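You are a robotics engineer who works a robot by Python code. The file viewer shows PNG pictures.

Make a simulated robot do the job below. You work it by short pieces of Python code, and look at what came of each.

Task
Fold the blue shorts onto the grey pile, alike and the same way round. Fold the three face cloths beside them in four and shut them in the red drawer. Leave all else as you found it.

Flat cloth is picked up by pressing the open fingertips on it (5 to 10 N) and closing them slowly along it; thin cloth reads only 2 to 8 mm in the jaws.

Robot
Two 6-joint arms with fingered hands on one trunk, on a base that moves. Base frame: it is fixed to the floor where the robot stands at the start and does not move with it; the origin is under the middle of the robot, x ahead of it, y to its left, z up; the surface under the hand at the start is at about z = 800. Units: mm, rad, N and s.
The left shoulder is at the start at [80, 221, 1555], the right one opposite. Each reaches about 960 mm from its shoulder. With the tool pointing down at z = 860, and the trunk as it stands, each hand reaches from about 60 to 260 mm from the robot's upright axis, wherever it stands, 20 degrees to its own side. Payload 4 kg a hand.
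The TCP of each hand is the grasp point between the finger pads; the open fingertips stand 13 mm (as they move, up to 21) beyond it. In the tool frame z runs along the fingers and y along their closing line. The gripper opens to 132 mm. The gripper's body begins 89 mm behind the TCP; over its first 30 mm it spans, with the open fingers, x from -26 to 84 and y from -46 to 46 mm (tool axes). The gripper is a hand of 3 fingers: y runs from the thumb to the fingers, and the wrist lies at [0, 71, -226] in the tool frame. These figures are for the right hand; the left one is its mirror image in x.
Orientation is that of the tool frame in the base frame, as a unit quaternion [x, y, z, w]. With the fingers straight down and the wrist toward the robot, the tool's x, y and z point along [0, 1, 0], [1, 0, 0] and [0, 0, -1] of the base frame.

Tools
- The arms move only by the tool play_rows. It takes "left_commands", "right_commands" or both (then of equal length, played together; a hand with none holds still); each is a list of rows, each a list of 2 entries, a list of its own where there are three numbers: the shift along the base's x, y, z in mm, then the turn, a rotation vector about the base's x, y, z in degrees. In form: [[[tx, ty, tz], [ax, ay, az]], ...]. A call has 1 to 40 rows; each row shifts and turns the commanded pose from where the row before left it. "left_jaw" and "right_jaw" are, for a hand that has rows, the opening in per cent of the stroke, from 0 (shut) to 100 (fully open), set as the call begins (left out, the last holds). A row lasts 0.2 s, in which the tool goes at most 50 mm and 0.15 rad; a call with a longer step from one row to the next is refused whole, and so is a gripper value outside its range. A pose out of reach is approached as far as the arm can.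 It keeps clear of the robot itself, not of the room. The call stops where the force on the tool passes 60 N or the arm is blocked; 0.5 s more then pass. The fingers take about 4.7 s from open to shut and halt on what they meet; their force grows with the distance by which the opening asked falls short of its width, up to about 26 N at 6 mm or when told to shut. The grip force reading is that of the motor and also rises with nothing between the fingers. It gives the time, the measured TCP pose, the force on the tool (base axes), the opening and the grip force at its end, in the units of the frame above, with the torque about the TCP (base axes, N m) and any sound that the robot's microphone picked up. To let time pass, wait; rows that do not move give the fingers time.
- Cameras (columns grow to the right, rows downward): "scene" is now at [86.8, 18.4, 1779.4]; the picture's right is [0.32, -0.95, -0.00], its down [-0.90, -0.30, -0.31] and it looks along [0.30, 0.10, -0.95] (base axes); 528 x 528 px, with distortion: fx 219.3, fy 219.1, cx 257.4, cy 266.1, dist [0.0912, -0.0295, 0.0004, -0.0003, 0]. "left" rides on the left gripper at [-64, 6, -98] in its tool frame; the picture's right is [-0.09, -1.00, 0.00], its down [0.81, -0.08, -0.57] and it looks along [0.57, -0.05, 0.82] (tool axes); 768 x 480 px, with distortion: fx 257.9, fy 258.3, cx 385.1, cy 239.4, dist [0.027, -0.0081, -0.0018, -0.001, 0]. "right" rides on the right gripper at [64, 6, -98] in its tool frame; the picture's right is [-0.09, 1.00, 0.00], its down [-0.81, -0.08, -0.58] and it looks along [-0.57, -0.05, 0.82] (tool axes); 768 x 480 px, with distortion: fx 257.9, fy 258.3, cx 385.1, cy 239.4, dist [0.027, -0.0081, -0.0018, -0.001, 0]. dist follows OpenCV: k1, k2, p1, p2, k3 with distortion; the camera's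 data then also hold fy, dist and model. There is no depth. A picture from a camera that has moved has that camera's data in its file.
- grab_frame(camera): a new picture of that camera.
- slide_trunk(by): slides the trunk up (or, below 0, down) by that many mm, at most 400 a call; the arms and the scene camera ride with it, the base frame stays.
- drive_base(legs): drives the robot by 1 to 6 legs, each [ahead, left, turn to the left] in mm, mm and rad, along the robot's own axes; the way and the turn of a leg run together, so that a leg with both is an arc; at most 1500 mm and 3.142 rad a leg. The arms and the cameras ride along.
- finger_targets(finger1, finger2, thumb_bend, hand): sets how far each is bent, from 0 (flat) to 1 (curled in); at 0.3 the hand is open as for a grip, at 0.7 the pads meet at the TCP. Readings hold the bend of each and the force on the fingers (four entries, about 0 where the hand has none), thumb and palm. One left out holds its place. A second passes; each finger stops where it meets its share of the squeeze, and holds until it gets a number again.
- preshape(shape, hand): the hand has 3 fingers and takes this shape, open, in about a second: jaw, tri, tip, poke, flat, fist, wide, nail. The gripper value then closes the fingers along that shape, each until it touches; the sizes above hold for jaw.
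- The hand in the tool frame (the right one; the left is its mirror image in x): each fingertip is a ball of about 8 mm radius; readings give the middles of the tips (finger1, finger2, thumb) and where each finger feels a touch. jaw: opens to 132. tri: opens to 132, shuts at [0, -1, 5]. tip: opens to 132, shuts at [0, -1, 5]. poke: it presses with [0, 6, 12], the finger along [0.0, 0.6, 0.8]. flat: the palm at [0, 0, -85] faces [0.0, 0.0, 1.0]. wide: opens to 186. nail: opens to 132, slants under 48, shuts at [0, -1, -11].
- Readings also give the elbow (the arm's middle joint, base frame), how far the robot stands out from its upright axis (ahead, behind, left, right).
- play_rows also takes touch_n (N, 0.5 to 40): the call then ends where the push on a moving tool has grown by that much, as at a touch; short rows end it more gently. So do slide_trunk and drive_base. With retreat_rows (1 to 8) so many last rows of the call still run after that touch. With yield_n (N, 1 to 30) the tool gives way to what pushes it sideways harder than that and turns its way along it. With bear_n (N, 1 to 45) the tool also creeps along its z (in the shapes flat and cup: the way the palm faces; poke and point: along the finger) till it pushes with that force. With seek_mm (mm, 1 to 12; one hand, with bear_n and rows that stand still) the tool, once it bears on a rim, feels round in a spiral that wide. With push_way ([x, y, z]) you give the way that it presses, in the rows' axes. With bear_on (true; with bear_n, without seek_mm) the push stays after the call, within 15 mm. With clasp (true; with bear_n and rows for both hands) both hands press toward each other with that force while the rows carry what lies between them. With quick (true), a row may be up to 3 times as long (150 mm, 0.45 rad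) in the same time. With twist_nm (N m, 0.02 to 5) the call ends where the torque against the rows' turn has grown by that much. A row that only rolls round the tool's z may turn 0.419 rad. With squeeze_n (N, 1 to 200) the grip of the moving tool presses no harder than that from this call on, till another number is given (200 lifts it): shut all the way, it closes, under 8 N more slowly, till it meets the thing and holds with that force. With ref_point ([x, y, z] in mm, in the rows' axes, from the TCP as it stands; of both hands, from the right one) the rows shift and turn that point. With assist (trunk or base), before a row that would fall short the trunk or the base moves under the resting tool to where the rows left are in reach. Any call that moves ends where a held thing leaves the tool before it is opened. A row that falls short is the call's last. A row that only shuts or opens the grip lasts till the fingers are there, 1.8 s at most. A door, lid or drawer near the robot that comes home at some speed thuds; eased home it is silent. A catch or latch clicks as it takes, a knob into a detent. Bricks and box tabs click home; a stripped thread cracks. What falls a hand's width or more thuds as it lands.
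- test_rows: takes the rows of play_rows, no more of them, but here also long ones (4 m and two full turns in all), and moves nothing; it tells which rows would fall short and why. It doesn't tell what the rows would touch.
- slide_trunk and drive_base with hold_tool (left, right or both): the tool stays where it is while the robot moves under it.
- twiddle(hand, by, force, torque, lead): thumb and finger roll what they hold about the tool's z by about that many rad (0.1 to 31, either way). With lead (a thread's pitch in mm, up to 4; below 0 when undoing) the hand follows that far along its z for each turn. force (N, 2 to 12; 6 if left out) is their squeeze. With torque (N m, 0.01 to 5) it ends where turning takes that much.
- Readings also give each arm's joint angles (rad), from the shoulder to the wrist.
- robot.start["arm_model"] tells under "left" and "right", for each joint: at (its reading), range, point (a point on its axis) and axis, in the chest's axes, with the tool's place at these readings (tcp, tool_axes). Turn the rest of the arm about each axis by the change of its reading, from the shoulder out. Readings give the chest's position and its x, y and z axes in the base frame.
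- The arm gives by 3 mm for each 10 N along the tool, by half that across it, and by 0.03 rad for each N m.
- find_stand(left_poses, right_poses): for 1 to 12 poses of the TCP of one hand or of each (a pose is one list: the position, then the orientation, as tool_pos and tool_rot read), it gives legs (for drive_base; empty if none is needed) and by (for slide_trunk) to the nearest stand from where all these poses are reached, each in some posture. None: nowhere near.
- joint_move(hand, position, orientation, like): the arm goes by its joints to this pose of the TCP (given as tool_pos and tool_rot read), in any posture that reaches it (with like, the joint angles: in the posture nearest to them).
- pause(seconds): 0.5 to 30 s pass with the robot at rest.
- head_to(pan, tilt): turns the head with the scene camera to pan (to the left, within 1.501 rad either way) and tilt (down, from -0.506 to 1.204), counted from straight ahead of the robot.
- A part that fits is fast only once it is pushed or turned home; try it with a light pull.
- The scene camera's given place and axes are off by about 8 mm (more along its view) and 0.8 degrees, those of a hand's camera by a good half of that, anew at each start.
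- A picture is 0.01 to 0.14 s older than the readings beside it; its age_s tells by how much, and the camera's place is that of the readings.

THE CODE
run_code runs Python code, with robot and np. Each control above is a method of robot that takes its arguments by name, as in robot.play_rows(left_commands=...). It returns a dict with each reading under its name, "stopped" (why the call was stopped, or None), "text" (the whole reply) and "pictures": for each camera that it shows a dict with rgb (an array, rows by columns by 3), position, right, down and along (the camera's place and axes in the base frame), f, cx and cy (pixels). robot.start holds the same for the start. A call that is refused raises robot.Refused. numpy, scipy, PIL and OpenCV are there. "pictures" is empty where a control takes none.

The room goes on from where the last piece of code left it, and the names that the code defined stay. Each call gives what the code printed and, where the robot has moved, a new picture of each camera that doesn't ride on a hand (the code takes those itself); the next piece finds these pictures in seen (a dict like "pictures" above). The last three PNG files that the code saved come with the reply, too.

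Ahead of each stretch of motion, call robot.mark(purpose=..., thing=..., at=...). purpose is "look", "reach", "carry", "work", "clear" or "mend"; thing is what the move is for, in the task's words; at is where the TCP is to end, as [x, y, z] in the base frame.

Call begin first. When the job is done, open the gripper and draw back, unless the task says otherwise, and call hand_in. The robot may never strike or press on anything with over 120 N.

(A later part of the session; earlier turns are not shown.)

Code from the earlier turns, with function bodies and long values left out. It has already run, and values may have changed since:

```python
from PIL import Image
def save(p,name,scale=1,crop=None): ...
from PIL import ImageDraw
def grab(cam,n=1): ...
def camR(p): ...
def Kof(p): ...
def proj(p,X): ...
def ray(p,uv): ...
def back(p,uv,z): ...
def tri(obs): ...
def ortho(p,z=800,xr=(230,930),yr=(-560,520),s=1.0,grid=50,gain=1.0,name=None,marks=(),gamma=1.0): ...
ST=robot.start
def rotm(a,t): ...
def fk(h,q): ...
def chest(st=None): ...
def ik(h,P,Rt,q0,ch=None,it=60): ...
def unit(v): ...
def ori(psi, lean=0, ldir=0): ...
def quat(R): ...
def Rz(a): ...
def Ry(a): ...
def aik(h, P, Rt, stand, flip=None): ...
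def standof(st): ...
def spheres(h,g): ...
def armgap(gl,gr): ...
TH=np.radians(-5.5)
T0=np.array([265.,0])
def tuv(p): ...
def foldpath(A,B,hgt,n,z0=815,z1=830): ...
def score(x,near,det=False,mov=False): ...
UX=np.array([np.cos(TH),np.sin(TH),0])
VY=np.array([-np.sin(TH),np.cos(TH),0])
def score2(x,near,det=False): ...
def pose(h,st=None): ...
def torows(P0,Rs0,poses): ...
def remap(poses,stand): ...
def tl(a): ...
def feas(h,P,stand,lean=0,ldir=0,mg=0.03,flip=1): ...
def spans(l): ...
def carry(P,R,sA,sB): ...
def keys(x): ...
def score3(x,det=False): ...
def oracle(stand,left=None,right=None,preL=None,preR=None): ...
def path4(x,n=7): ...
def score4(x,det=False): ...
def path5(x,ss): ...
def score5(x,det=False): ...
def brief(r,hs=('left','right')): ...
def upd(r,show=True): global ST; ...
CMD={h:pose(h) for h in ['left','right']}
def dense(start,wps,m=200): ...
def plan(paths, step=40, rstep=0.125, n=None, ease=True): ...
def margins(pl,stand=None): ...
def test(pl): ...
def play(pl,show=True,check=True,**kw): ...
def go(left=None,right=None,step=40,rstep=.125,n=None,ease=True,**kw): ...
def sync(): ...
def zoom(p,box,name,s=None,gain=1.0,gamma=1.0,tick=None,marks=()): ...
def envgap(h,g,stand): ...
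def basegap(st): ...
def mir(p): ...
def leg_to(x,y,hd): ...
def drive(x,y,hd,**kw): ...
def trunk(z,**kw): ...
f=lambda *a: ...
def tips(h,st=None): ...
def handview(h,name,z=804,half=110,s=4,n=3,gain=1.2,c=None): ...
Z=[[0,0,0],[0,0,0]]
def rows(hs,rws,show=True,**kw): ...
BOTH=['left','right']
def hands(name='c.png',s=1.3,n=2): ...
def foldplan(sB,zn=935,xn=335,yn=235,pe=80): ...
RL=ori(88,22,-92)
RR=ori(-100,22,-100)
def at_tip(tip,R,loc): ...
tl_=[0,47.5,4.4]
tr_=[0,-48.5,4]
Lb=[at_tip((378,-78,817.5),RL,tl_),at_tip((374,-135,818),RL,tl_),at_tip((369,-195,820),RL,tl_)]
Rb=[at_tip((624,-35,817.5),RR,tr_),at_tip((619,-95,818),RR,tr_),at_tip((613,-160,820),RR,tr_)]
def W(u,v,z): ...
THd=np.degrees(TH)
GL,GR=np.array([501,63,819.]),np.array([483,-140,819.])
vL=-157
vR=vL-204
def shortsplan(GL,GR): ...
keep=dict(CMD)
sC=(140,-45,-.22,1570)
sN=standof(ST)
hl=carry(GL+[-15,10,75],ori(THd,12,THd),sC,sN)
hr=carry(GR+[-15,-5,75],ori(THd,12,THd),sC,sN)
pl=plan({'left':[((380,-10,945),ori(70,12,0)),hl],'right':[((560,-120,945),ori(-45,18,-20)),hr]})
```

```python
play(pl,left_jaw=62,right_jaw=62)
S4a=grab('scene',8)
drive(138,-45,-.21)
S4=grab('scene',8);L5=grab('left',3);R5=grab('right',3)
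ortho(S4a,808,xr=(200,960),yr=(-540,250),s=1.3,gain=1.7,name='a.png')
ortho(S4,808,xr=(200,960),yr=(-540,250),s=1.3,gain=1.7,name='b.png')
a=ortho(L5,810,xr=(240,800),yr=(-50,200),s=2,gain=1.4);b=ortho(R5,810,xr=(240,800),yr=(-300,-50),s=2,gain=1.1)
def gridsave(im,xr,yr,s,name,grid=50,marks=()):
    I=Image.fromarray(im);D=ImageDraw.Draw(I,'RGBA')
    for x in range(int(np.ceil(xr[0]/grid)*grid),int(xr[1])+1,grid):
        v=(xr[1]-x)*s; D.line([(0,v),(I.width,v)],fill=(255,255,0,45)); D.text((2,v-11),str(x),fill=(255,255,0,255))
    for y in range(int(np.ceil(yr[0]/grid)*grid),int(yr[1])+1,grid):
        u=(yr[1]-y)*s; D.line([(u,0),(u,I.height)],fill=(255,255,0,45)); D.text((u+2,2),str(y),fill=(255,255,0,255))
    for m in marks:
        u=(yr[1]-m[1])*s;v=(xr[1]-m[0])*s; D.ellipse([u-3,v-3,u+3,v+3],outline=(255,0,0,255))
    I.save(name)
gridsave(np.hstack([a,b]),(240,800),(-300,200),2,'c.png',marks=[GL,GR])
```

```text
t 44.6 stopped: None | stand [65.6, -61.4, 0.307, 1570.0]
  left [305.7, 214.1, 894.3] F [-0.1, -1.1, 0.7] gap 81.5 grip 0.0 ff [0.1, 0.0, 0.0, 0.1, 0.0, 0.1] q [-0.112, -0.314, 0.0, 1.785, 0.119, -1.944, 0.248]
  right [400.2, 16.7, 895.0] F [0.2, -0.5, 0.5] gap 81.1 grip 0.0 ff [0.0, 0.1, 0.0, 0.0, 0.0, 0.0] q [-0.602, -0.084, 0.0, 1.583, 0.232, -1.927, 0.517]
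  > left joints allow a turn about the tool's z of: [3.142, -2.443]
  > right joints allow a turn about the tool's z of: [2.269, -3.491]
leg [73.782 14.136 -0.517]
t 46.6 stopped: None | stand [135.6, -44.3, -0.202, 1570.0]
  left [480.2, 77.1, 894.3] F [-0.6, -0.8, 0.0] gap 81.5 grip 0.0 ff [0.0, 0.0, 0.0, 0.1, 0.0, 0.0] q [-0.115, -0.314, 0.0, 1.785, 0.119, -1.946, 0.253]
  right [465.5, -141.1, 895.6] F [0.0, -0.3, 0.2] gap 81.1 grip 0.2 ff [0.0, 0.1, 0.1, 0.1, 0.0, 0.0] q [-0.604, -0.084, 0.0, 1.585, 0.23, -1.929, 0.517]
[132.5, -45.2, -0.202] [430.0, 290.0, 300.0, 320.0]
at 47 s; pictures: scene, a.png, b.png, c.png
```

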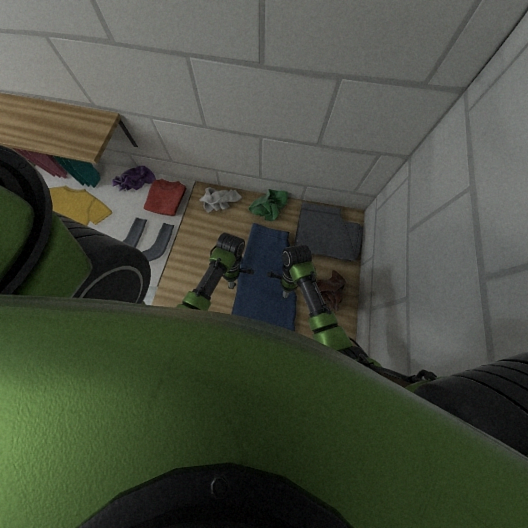

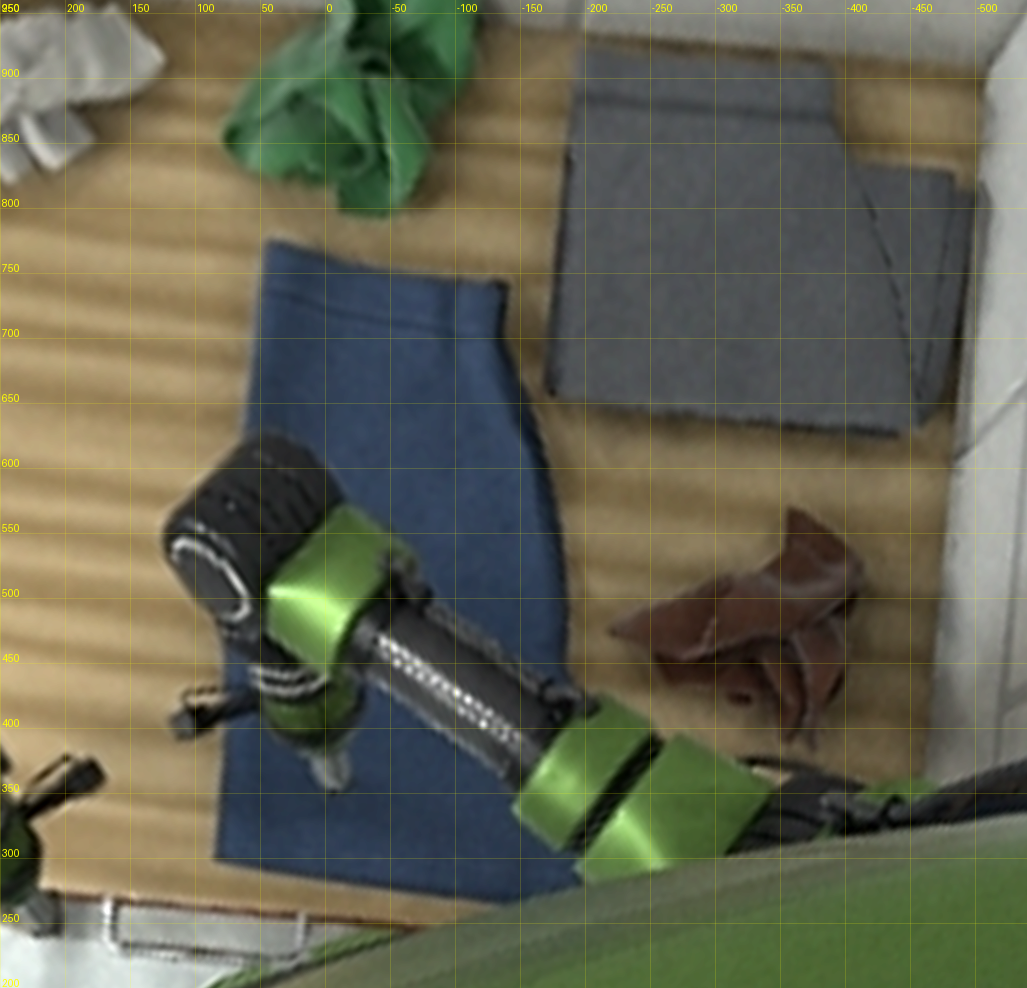

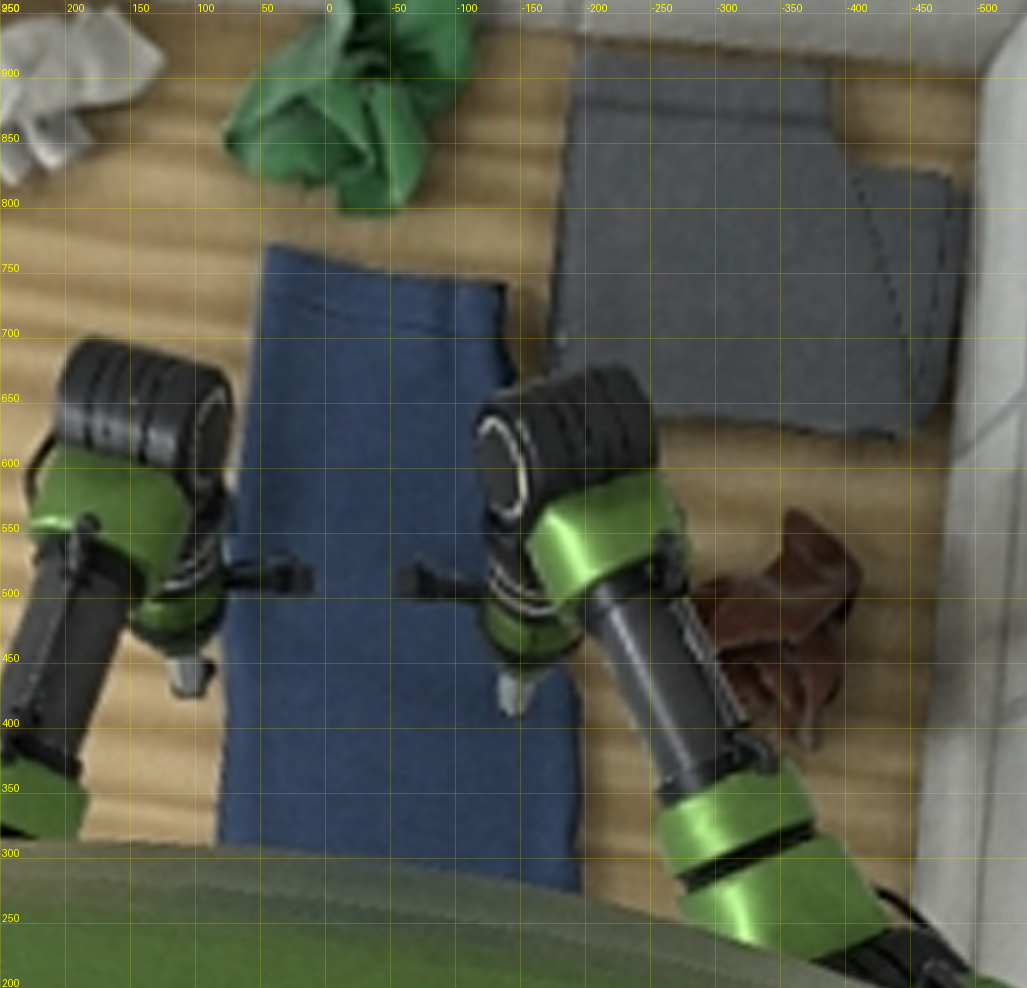

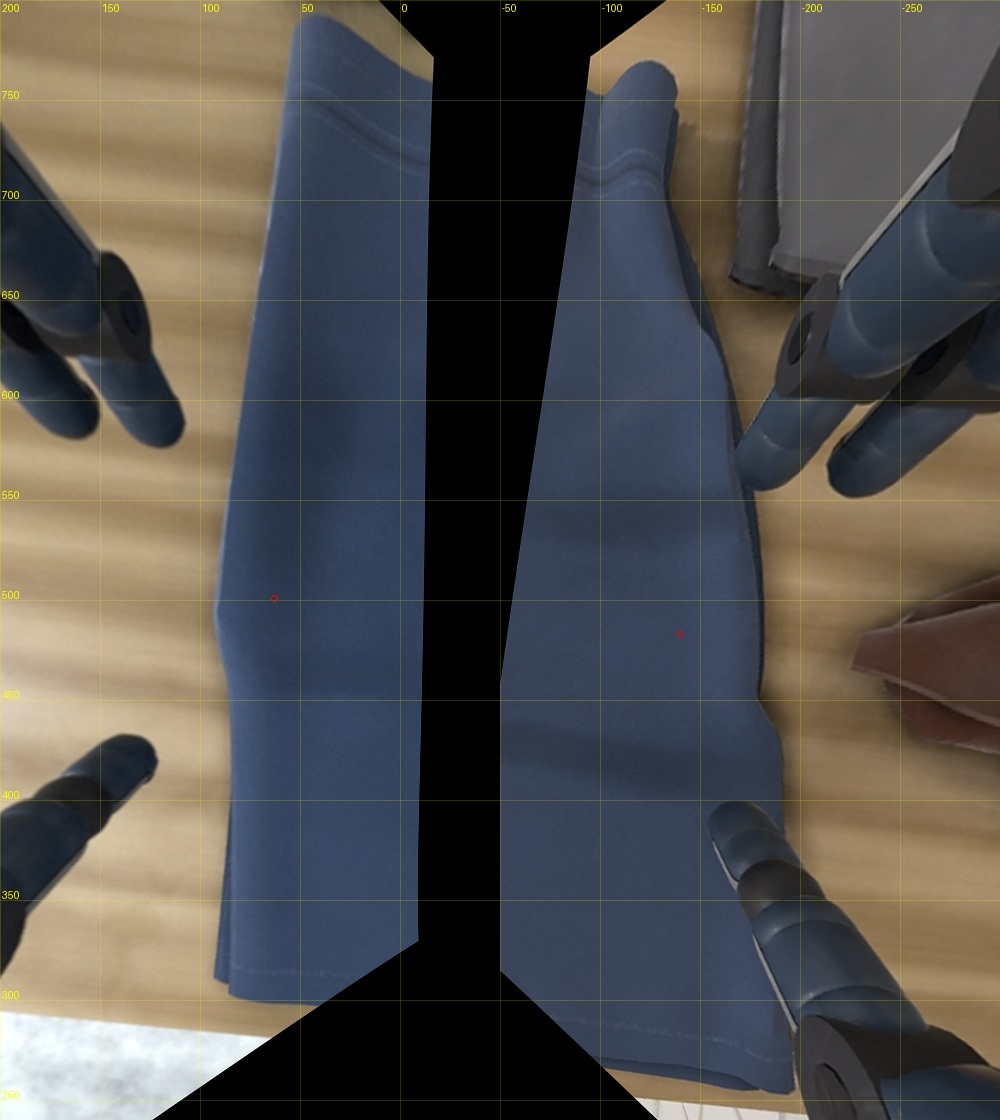

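```python
GL,GR=np.array([497,60,820.]),np.array([470.5,-143,820.])
robot.mark(purpose='reach',thing='blue shorts, cross-fold line',at=GL.tolist())
go(left=[(GL+[-2,2,22],ori(-7.5,2,THd)),(GL,ori(-7.5))],right=[(GR+[0,0,22],ori(-7.5,2,THd)),(GR,ori(-7.5))],step=25)
F0={h:np.array(ST[h+'_force']) for h in BOTH}
rows(BOTH,[[[0,0,-2],[0,0,0]],Z,Z,Z,Z],bear_n=8)
print(tips('left').round(),tips('right').round())
```

```text
{'left': {'jm': 0.03, 'tab': 97, 'wall': 347, 'dq': 0.11}, 'right': {'jm': 0.08, 'tab': 97, 'wall': 100, 'dq': 0.11}, 'gap': 20, 'n': 6}
t 48.3 stopped: None | stand [137.5, -44.6, -0.2, 1570.0]
  left [498.0, 59.9, 820.5] F [-0.9, 0.2, 2.3] gap 81.3 grip 0.0 ff [0.1, 0.1, 0.1, 0.0, 0.1, 0.1] q [-0.124, -0.063, 0.0, 1.304, 0.136, -1.925, 0.199]
  right [471.1, -142.7, 820.2] F [-0.1, 0.0, 0.1] gap 81.1 grip 0.1 ff [0.0, 0.1, 0.0, 0.0, 0.1, 0.0] q [-0.527, 0.124, 0.0, 1.086, 0.298, -1.841, 0.436]
  > left joints allow a turn about the tool's z of: [3.142, -2.618]
  > right joints allow a turn about the tool's z of: [2.443, -3.491]
t 49.5 stopped: None | stand [135.7, -44.7, -0.2, 1570.1]
  left [497.9, 59.7, 819.0] F [-1.9, 0.2, 8.2] gap 81.8 grip 0.0 ff [0.1, 0.0, 0.0, 0.0, 0.0, 0.1] q [-0.126, -0.063, 0.0, 1.3, 0.133, -1.913, 0.201]
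  right [471.1, -142.7, 817.1] F [-1.2, -0.4, 9.0] gap 80.7 grip 0.0 ff [0.0, 0.0, 0.1, 0.0, 0.0, 0.1] q [-0.527, 0.131, 0.0, 1.068, 0.297, -1.827, 0.433]
  > left joints allow a turn about the tool's z of: [3.142, -2.618]
  > right joints allow a turn about the tool's z of: [2.443, -3.491]
[[546.  42. 815.]
 [548.  66. 815.]
 [449.  67. 814.]] [[ 521. -137.  812.]
 [ 519. -161.  812.]
 [ 421. -137.  812.]]
at 50 s; pictures: scene
```

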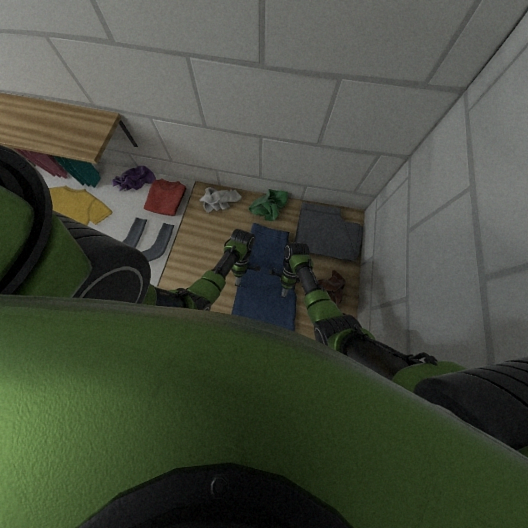

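```python
robot.mark(purpose='work',thing='blue shorts, pinch cross-fold line',at=GL.tolist())
rows(BOTH,[Z]*16,bear_n=8,left_jaw=0,right_jaw=0)
L4,R4=hands()
S4=grab('scene',6);ortho(S4,808,xr=(200,960),yr=(-540,250),s=1.2,gain=1.7,name='b.png')
```

```text
t 57.7 stopped: None | stand [136.2, -44.6, -0.2, 1570.0]
  left [498.5, 59.8, 819.0] F [1.0, -0.7, 8.3] gap 5.2 grip 25.6 ff [0.0, 0.0, 0.0, 0.0, 0.1, 0.1] q [-0.122, -0.059, 0.0, 1.297, 0.134, -1.916, 0.194]
  right [471.8, -142.5, 816.9] F [-1.3, 0.0, 7.7] gap 15.8 grip 25.9 ff [0.0, 0.1, 0.0, 0.0, 0.0, 0.0] q [-0.527, 0.131, 0.0, 1.066, 0.295, -1.826, 0.433]
  > left joints allow a turn about the tool's z of: [3.142, -2.618]
  > right joints allow a turn about the tool's z of: [2.443, -3.491]
at 58 s; pictures: scene, c.png, b.png
```

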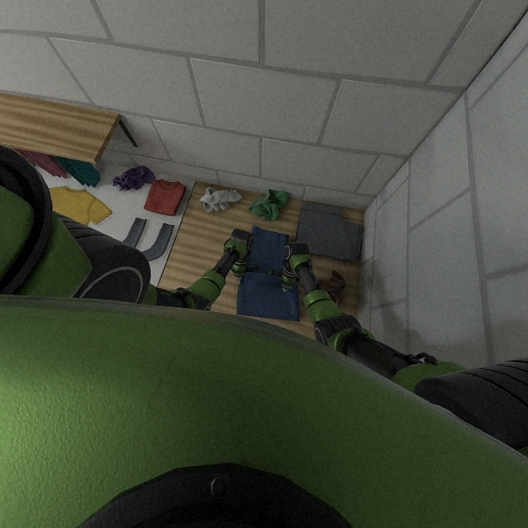

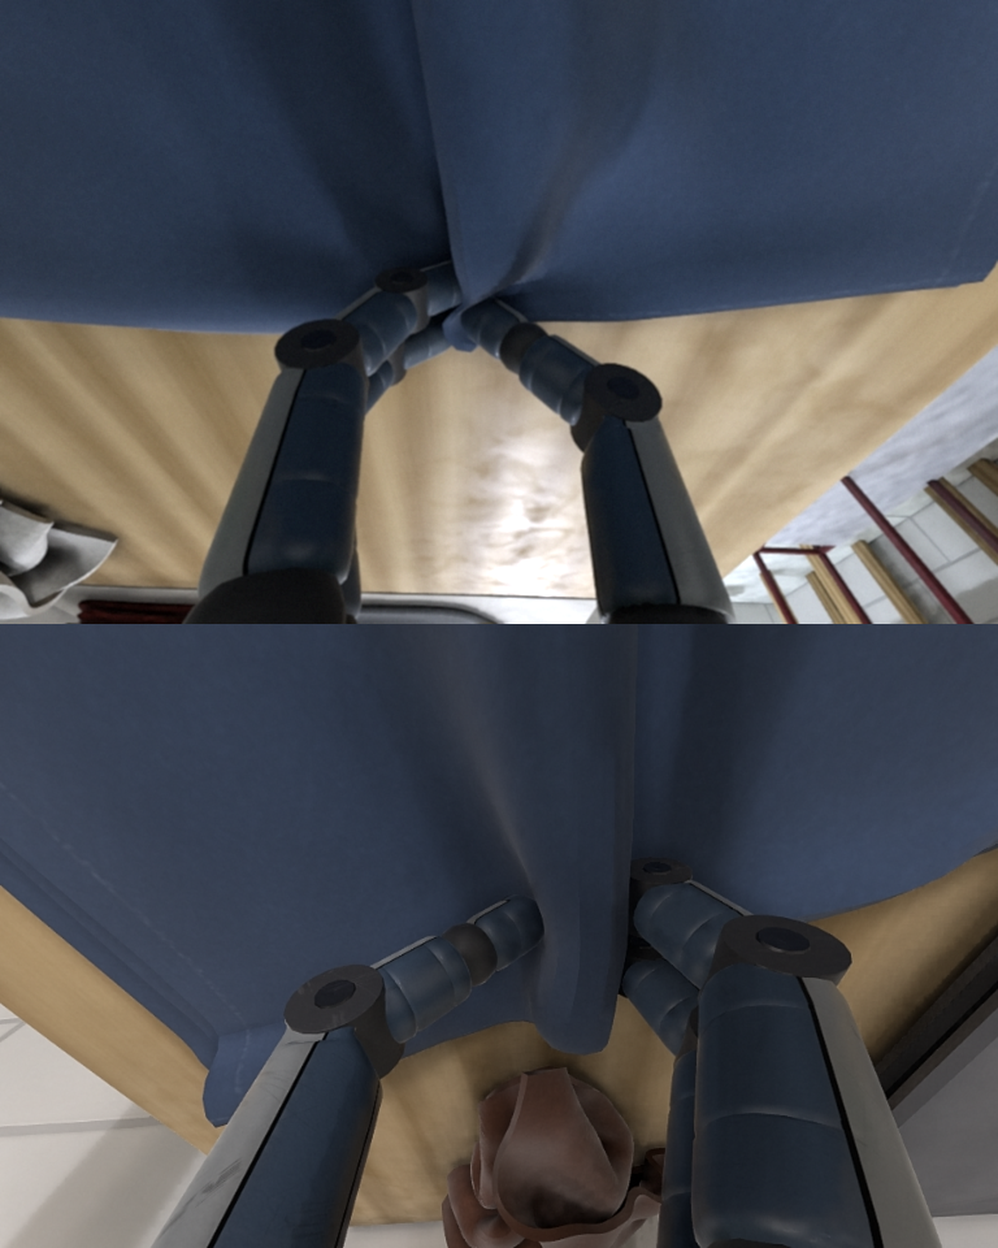

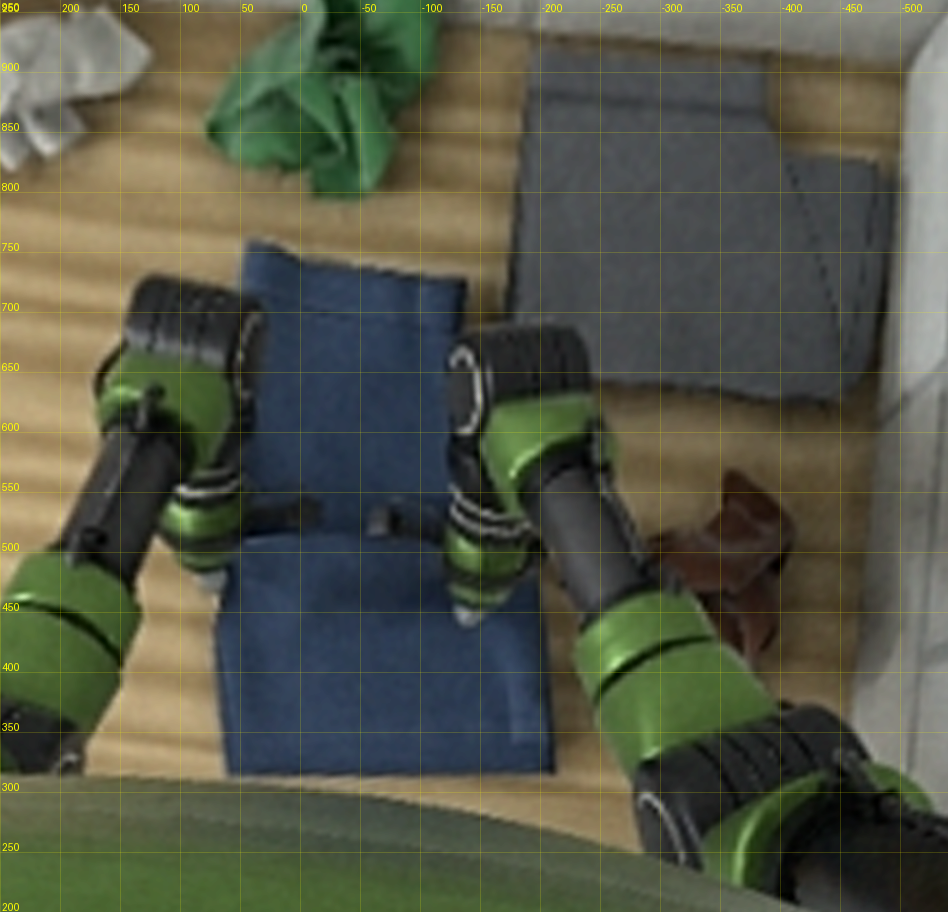

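```python
for h in BOTH: print(ST[h+'_fingertips'],ST[h+'_bend'],tips(h).round())
zoom(L4,(230,120,480,330),'a.png',4,gain=2.0)
a=ortho(L4,810,xr=(260,780),yr=(-20,160),s=2,gain=1.6);b=ortho(R4,810,xr=(260,780),yr=(-260,-20),s=2,gain=1.3)
gridsave(np.hstack([a,b]),(260,780),(-260,160),2,'c.png',marks=list(tips('left'))+list(tips('right')))
```

```text
[[-11.7, 14.9, 7.5], [12.2, 23.1, 3.7], [-0.5, 4.3, -0.3]] [0.65, 0.61, 0.7] [[512.  46. 812.]
 [523.  69. 815.]
 [503.  59. 819.]]
[[12.1, 28.9, 4.1], [-12.0, 30.1, 4.7], [-0.4, 9.6, -2.5]] [0.57, 0.57, 0.71] [[ 502. -134.  813.]
 [ 500. -158.  812.]
 [ 481. -144.  819.]]
at 58 s; pictures: a.png, c.png
```

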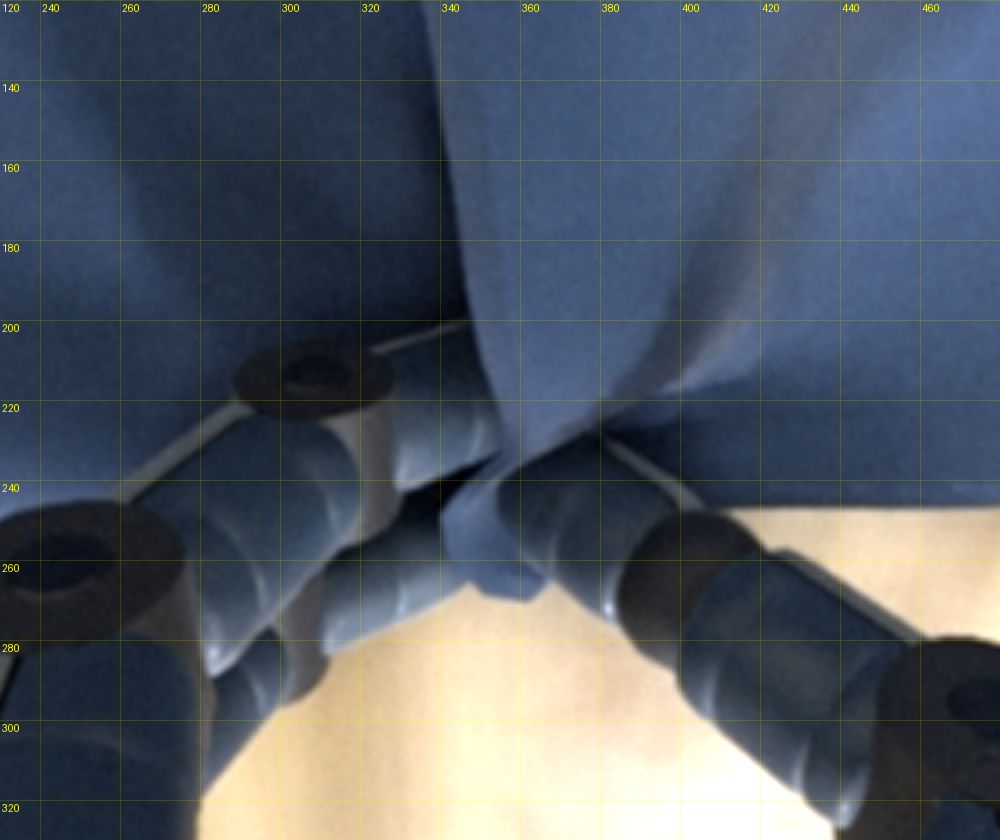

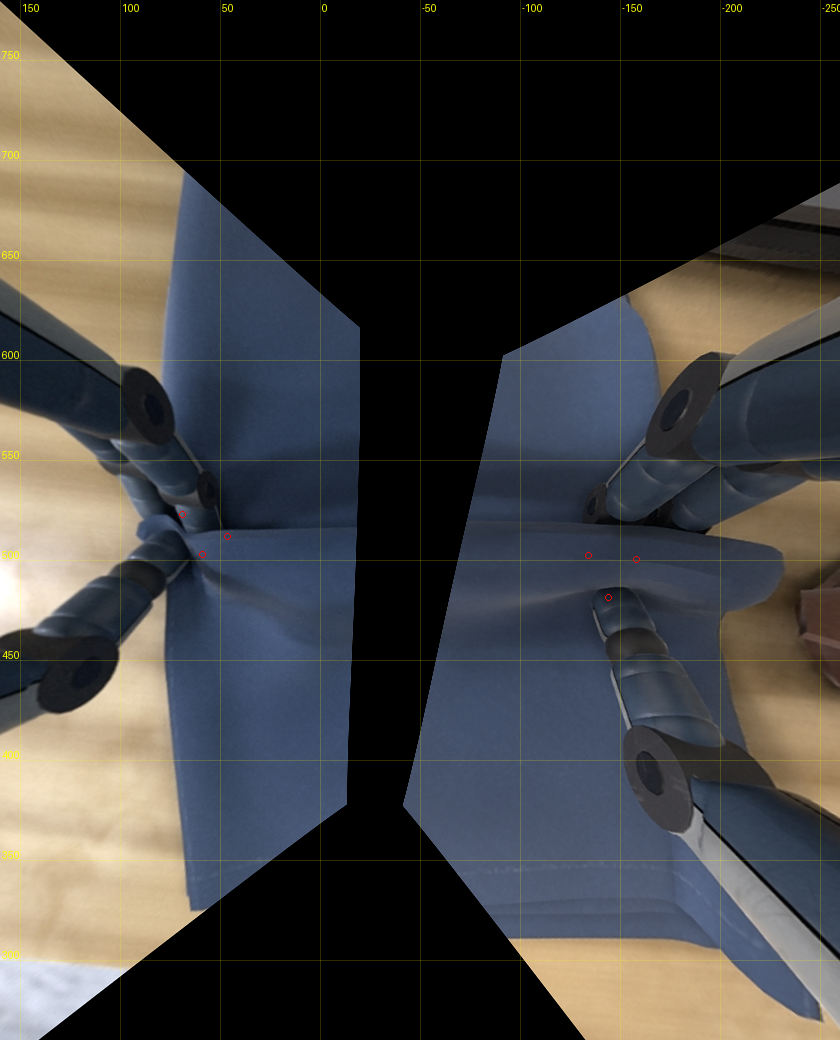

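```python
robot.mark(purpose='mend',thing='blue shorts, left grip on the cross-fold line',at=[487,54,818])
R_=ori(-7.5,2,-7.5)
pl={'left':[(np.array(p,float),R_) for p in [(499,60,822),(500,60,824),(500,60,827),(499,59,831),(497,58,833),(494,56,834),(491,55,834),(488,54,834),(487,54,832),(487,54,827),(487,54,822),(487,54,819.5)]]}
print(margins(pl));play(pl,left_jaw=48)
rows(['left'],[[[0,0,-2],[0,0,0]],Z,Z,Z],bear_n=9)
print(tips('left').round());L4,R4=hands()
```

```text
{'left': {'jm': 0.07, 'tab': 96, 'wall': 352, 'dq': 0.02}, 'gap': 14, 'n': 12}
t 60.7 stopped: None | stand [136.2, -44.5, -0.2, 1570.1]
  left [486.2, 54.1, 817.5] F [-0.7, -0.6, 4.6] gap 64.2 grip 0.2 ff [0.1, 0.0, 0.0, 0.1, 0.0, 0.1] q [-0.159, -0.099, 0.0, 1.339, 0.148, -1.888, 0.232]
  right [471.8, -142.5, 816.9] F [-0.9, -0.1, 7.9] gap 15.8 grip 26.1 ff [0.0, 0.1, 0.0, 0.0, 0.0, 0.1] q [-0.527, 0.131, 0.0, 1.066, 0.295, -1.826, 0.433]
  > left joints allow a turn about the tool's z of: [3.142, -2.618]
t 62.2 stopped: None | stand [135.8, -44.5, -0.2, 1570.1]
  left [486.1, 53.9, 817.4] F [-1.6, 0.5, 8.7] gap 63.4 grip 0.0 ff [0.0, 0.0, 0.0, 0.1, 0.1, 0.1] q [-0.161, -0.098, 0.0, 1.333, 0.15, -1.89, 0.234]
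  right [471.8, -142.5, 816.9] F [-0.8, -0.2, 7.6] gap 15.8 grip 26.1 ff [0.1, 0.0, 0.0, 0.1, 0.1, 0.1] q [-0.527, 0.131, 0.0, 1.066, 0.295, -1.826, 0.433]
  > left joints allow a turn about the tool's z of: [3.142, -2.618]
[[524.  38. 813.]
 [527.  61. 812.]
 [446.  59. 812.]]
at 62 s; pictures: scene, c.png
```

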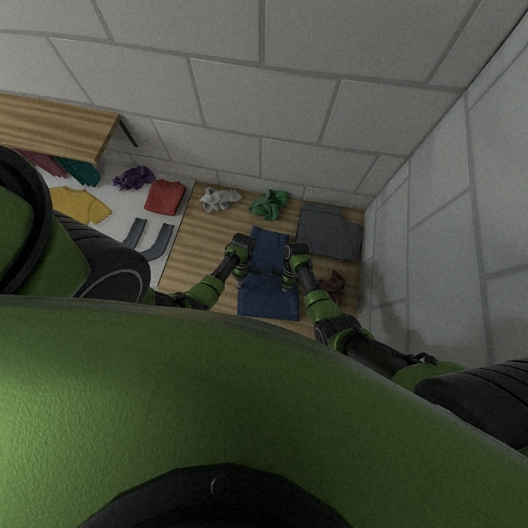

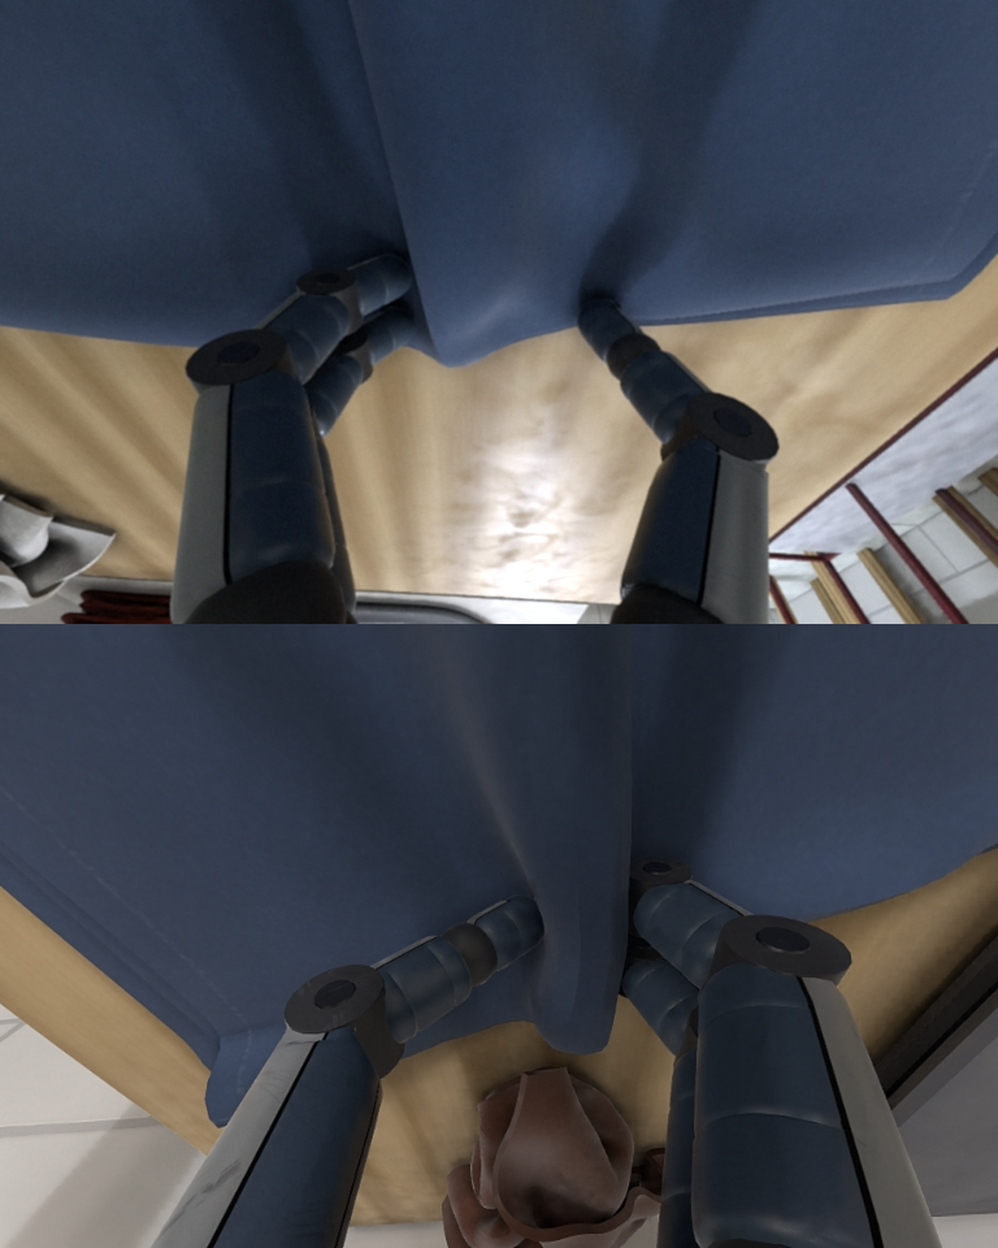

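```python
rows(['left'],[[[1.5,-0.2,0],[0,0,0]]]*9+[Z]*4,bear_n=9,left_jaw=0)
print(ST['left_fingertips'],tips('left').round());L4,R4=hands()
S4=grab('scene',6);ortho(S4,808,xr=(200,960),yr=(-540,250),s=1.2,gain=1.7,name='b.png')
```

```text
t 65.5 stopped: None | stand [136.5, -44.7, -0.2, 1570.1]
  left [502.3, 51.6, 818.3] F [1.8, -0.4, 9.8] gap 9.0 grip 4.4 ff [0.0, 0.0, 0.1, 0.0, 0.0, 0.1] q [-0.148, -0.065, 0.0, 1.306, 0.143, -1.887, 0.222]
  right [471.9, -142.6, 816.9] F [-0.8, -0.1, 7.7] gap 15.8 grip 25.9 ff [0.0, 0.0, 0.0, 0.1, 0.0, 0.1] q [-0.527, 0.131, 0.0, 1.068, 0.295, -1.826, 0.433]
  > left joints allow a turn about the tool's z of: [3.142, -2.618]
[[-12.5, 7.0, 6.2], [12.4, 3.5, 6.0], [0.3, -21.9, 4.4]] [[508.  38. 812.]
 [508.  63. 812.]
 [481.  55. 813.]]
at 66 s; pictures: scene, c.png, b.png
```

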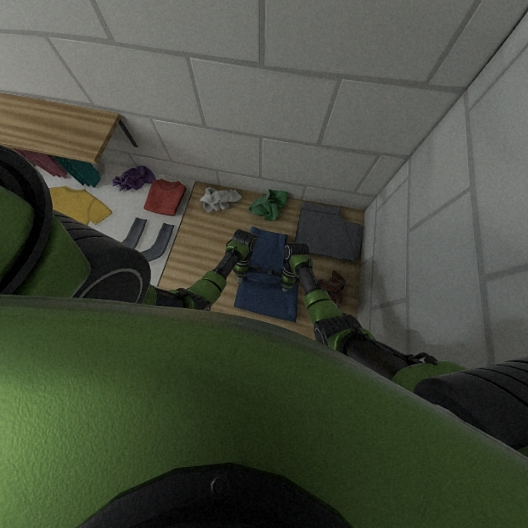

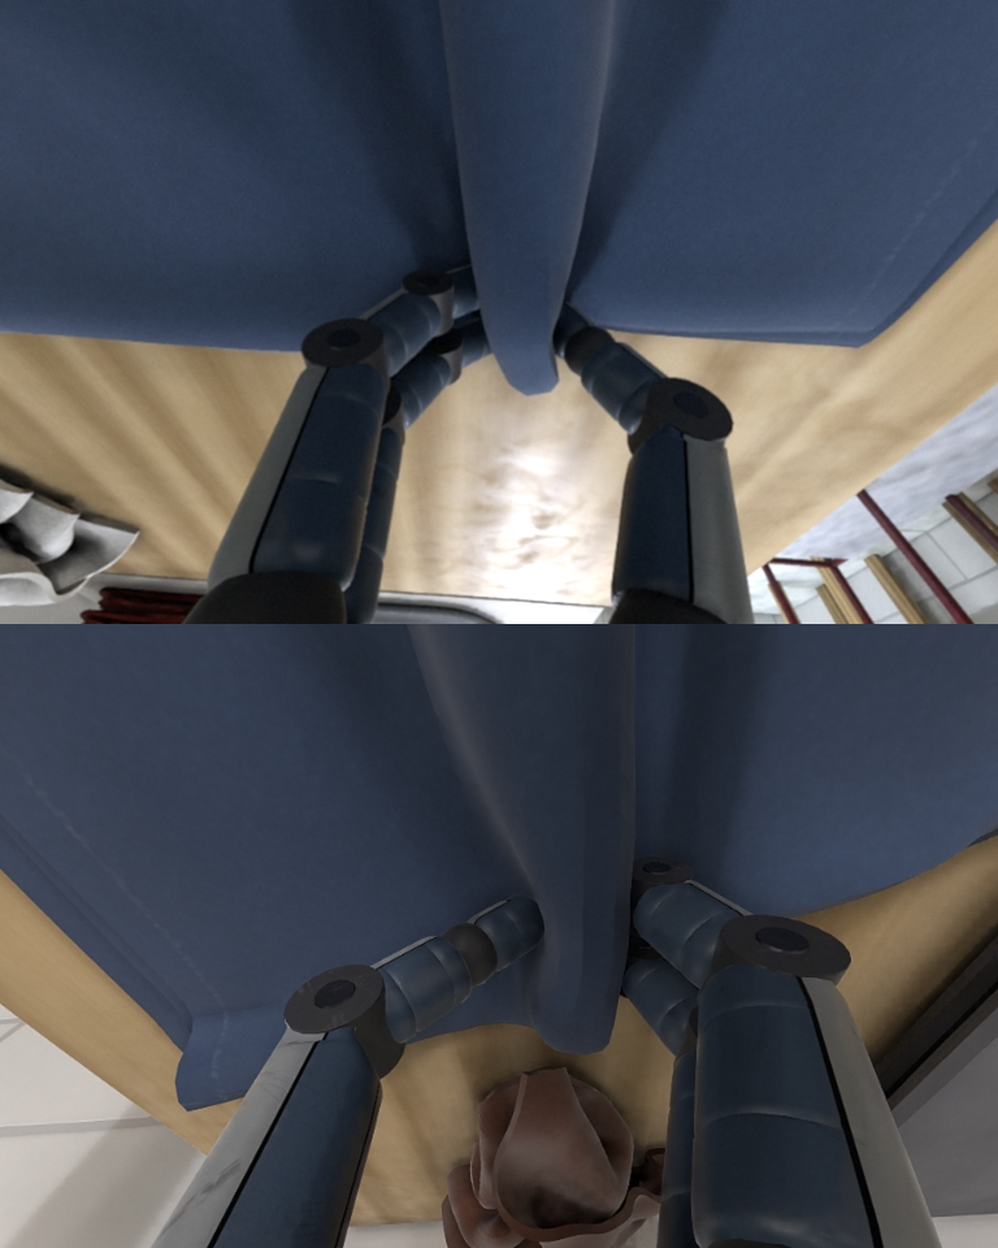

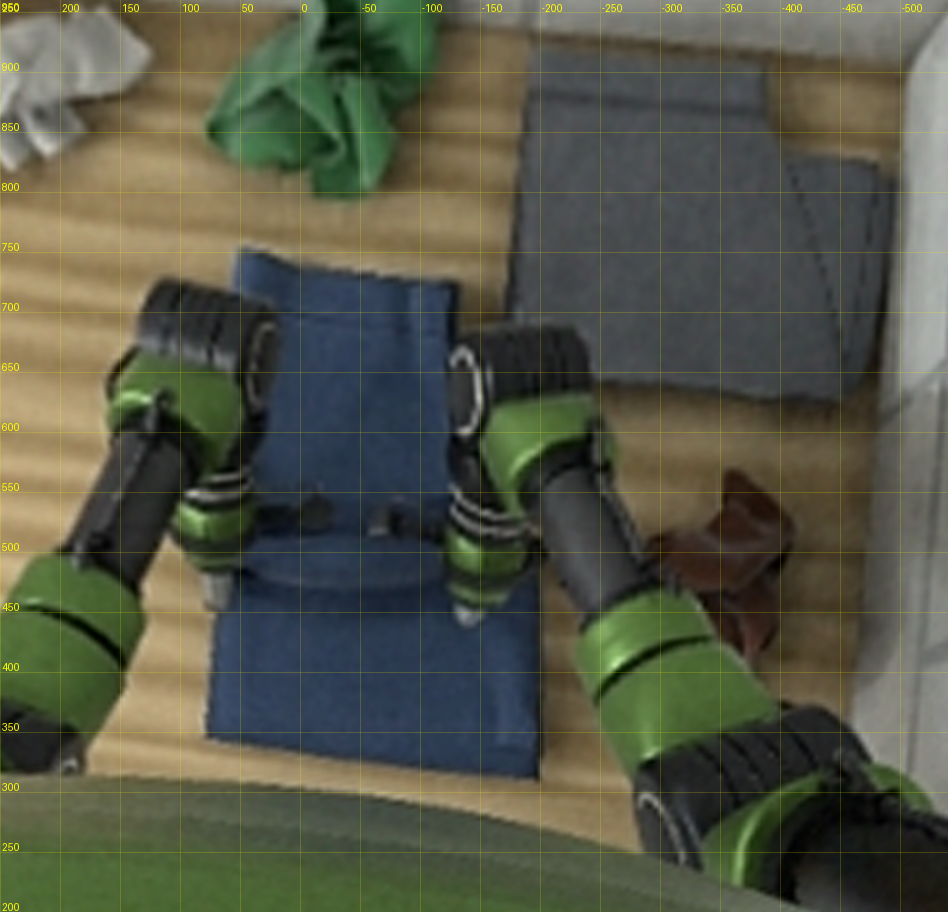

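```python
robot.mark(purpose='carry',thing='blue shorts onto the grey pile',at=W(440,-160,850).tolist())
rows(BOTH,[Z,Z,[[0,0,1],[0,0,0]]],show=False)
brief(ST)
go(left=[((499,54,850),ori(-7,6,-5)),((505,52,930),ori(-6,20,-5)),((535,40,1060),ori(-5,40,-5))],right=[((478,-143,849),ori(-7,5,-5)),((490,-145,929),ori(-6,20,-5)),((524,-157,1057),ori(-5,40,-5))],step=30)
for h in BOTH: print(ST[h+'_fingertips'],tips(h).round())
L4,R4=hands()
```

```text
t 66.5 stopped: None | stand [136.4, -44.7, -0.2, 1570.0]
  left [500.8, 51.9, 818.0] F [0.7, -1.0, 4.4] gap 8.1 grip 25.9 ff [0.0, 0.0, 0.1, 0.0, 0.0, 0.0] q [-0.148, -0.066, 0.0, 1.307, 0.143, -1.887, 0.222]
  right [471.9, -142.6, 816.9] F [-0.8, -0.2, 7.6] gap 15.8 grip 25.1 ff [0.1, 0.0, 0.1, 0.0, 0.0, 0.0] q [-0.527, 0.131, 0.0, 1.068, 0.295, -1.826, 0.433]
  > left joints allow a turn about the tool's z of: [3.142, -2.618]
  > right joints allow a turn about the tool's z of: [2.443, -3.491]
{'left': {'jm': 0.07, 'tab': 106, 'wall': 357, 'dq': 0.14}, 'right': {'jm': 0.09, 'tab': 105, 'wall': 80, 'dq': 0.16}, 'gap': 13, 'n': 11}
t 69.4 stopped: None | stand [136.3, -44.5, -0.2, 1570.0]
  left [533.6, 40.6, 1058.3] F [-0.5, -3.0, 0.1] gap 7.6 grip 25.3 ff [0.0, 0.0, 0.0, 0.0, 0.0, 0.0] q [-0.323, -0.436, 0.0, 2.302, 0.002, -1.868, 0.443]
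  right [523.2, -157.8, 1055.2] F [-1.2, 0.5, 0.3] gap 15.4 grip 26.2 ff [0.0, 0.0, 0.0, 0.0, 0.0, 0.0] q [-0.654, -0.215, 0.0, 2.126, -0.002, -1.913, 0.539]
  > left joints allow a turn about the tool's z of: [3.491, -2.269]
  > right joints allow a turn about the tool's z of: [2.094, -0.524]
[[-11.7, 4.0, 4.3], [11.7, 0.8, 4.6], [-0.2, -17.0, 1.7]] [[ 538.   28. 1058.]
 [ 538.   52. 1055.]
 [ 522.   41. 1046.]]
[[12.0, 28.9, 4.7], [-12.9, 29.2, 4.4], [0.3, 10.1, -3.0]] [[ 549. -148. 1070.]
 [ 547. -173. 1071.]
 [ 529. -158. 1064.]]
at 70 s; pictures: scene, c.png
```

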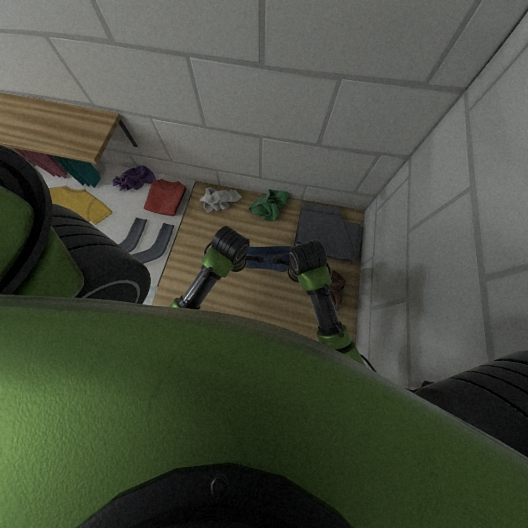

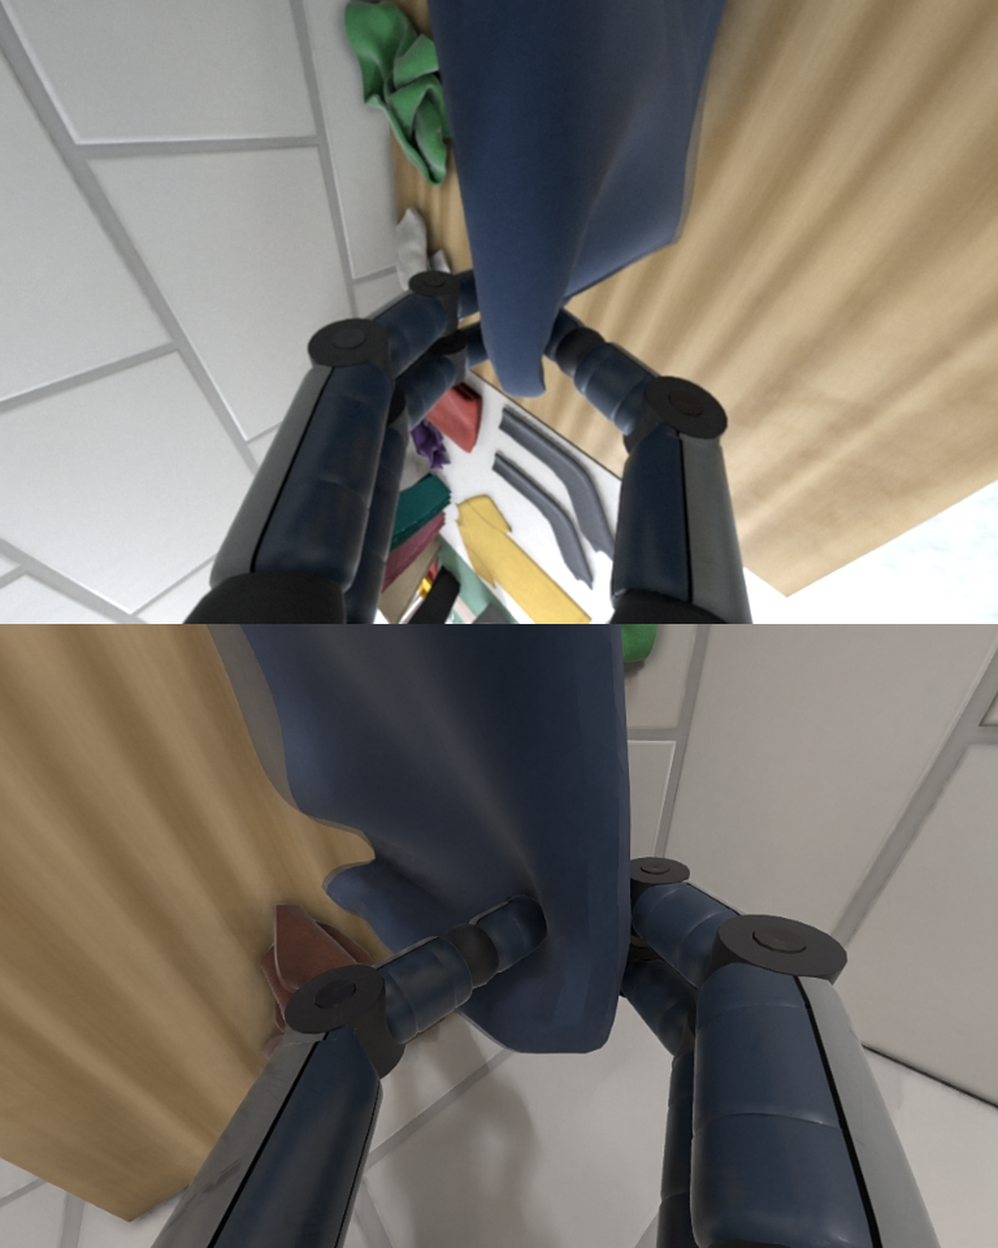

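```python
OFF={'left':np.array([0,-7,3.]),'right':np.array([0,19.5,1.])}
def bothp(u,dv,z,t,sk=5,psi=THd+2):
    R=ori(psi,t,psi)
    return at_tip(W(u-sk,-155+dv,z),R,OFF['left']),at_tip(W(u+sk,-355+dv,z),R,OFF['right'])
print([tuv(CMD[h][0]+CMD[h][1]@OFF[h]).round() for h in BOTH])
A=[bothp(330,185,1120,50),bothp(440,85,1135,55),bothp(560,15,1125,55),bothp(658,0,1098,55)]
go(left=[a[0] for a in A],right=[a[1] for a in A],step=28)
L4,R4=hands()
S4=grab('scene',6);zoom(S4,(250,150,390,300),'b.png',6,gain=1.9)
```

```text
[array([261.,  66.]), array([ 288., -131.])]
{'left': {'jm': 0.08, 'tab': 316, 'wall': 9, 'dq': 0.14}, 'right': {'jm': 0.09, 'tab': 306, 'wall': 13, 'dq': 0.14}, 'gap': 14, 'n': 20}
t 76.5 stopped: None | stand [140.4, -46.9, -0.2, 1570.0]
  left [901.1, -216.7, 1103.8] F [-0.4, -4.0, 1.1] gap 7.6 grip 26.6 ff [0.0, 0.0, 0.0, 0.0, 0.0, 0.0] q [-0.426, 0.695, 0.0, 0.951, -0.138, -1.424, 0.572]
  right [877.9, -416.8, 1080.3] F [-0.9, 0.7, 1.1] gap 15.6 grip 26.4 ff [0.0, 0.0, 0.0, 0.1, 0.1, 0.1] q [0.024, 0.559, 0.0, 1.115, 0.047, -1.412, -0.169]
  > left joints allow a turn about the tool's z of: [3.84, -2.094]
  > right joints allow a turn about the tool's z of: [3.142, -2.618]
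at 77 s; pictures: scene, c.png, b.png
```

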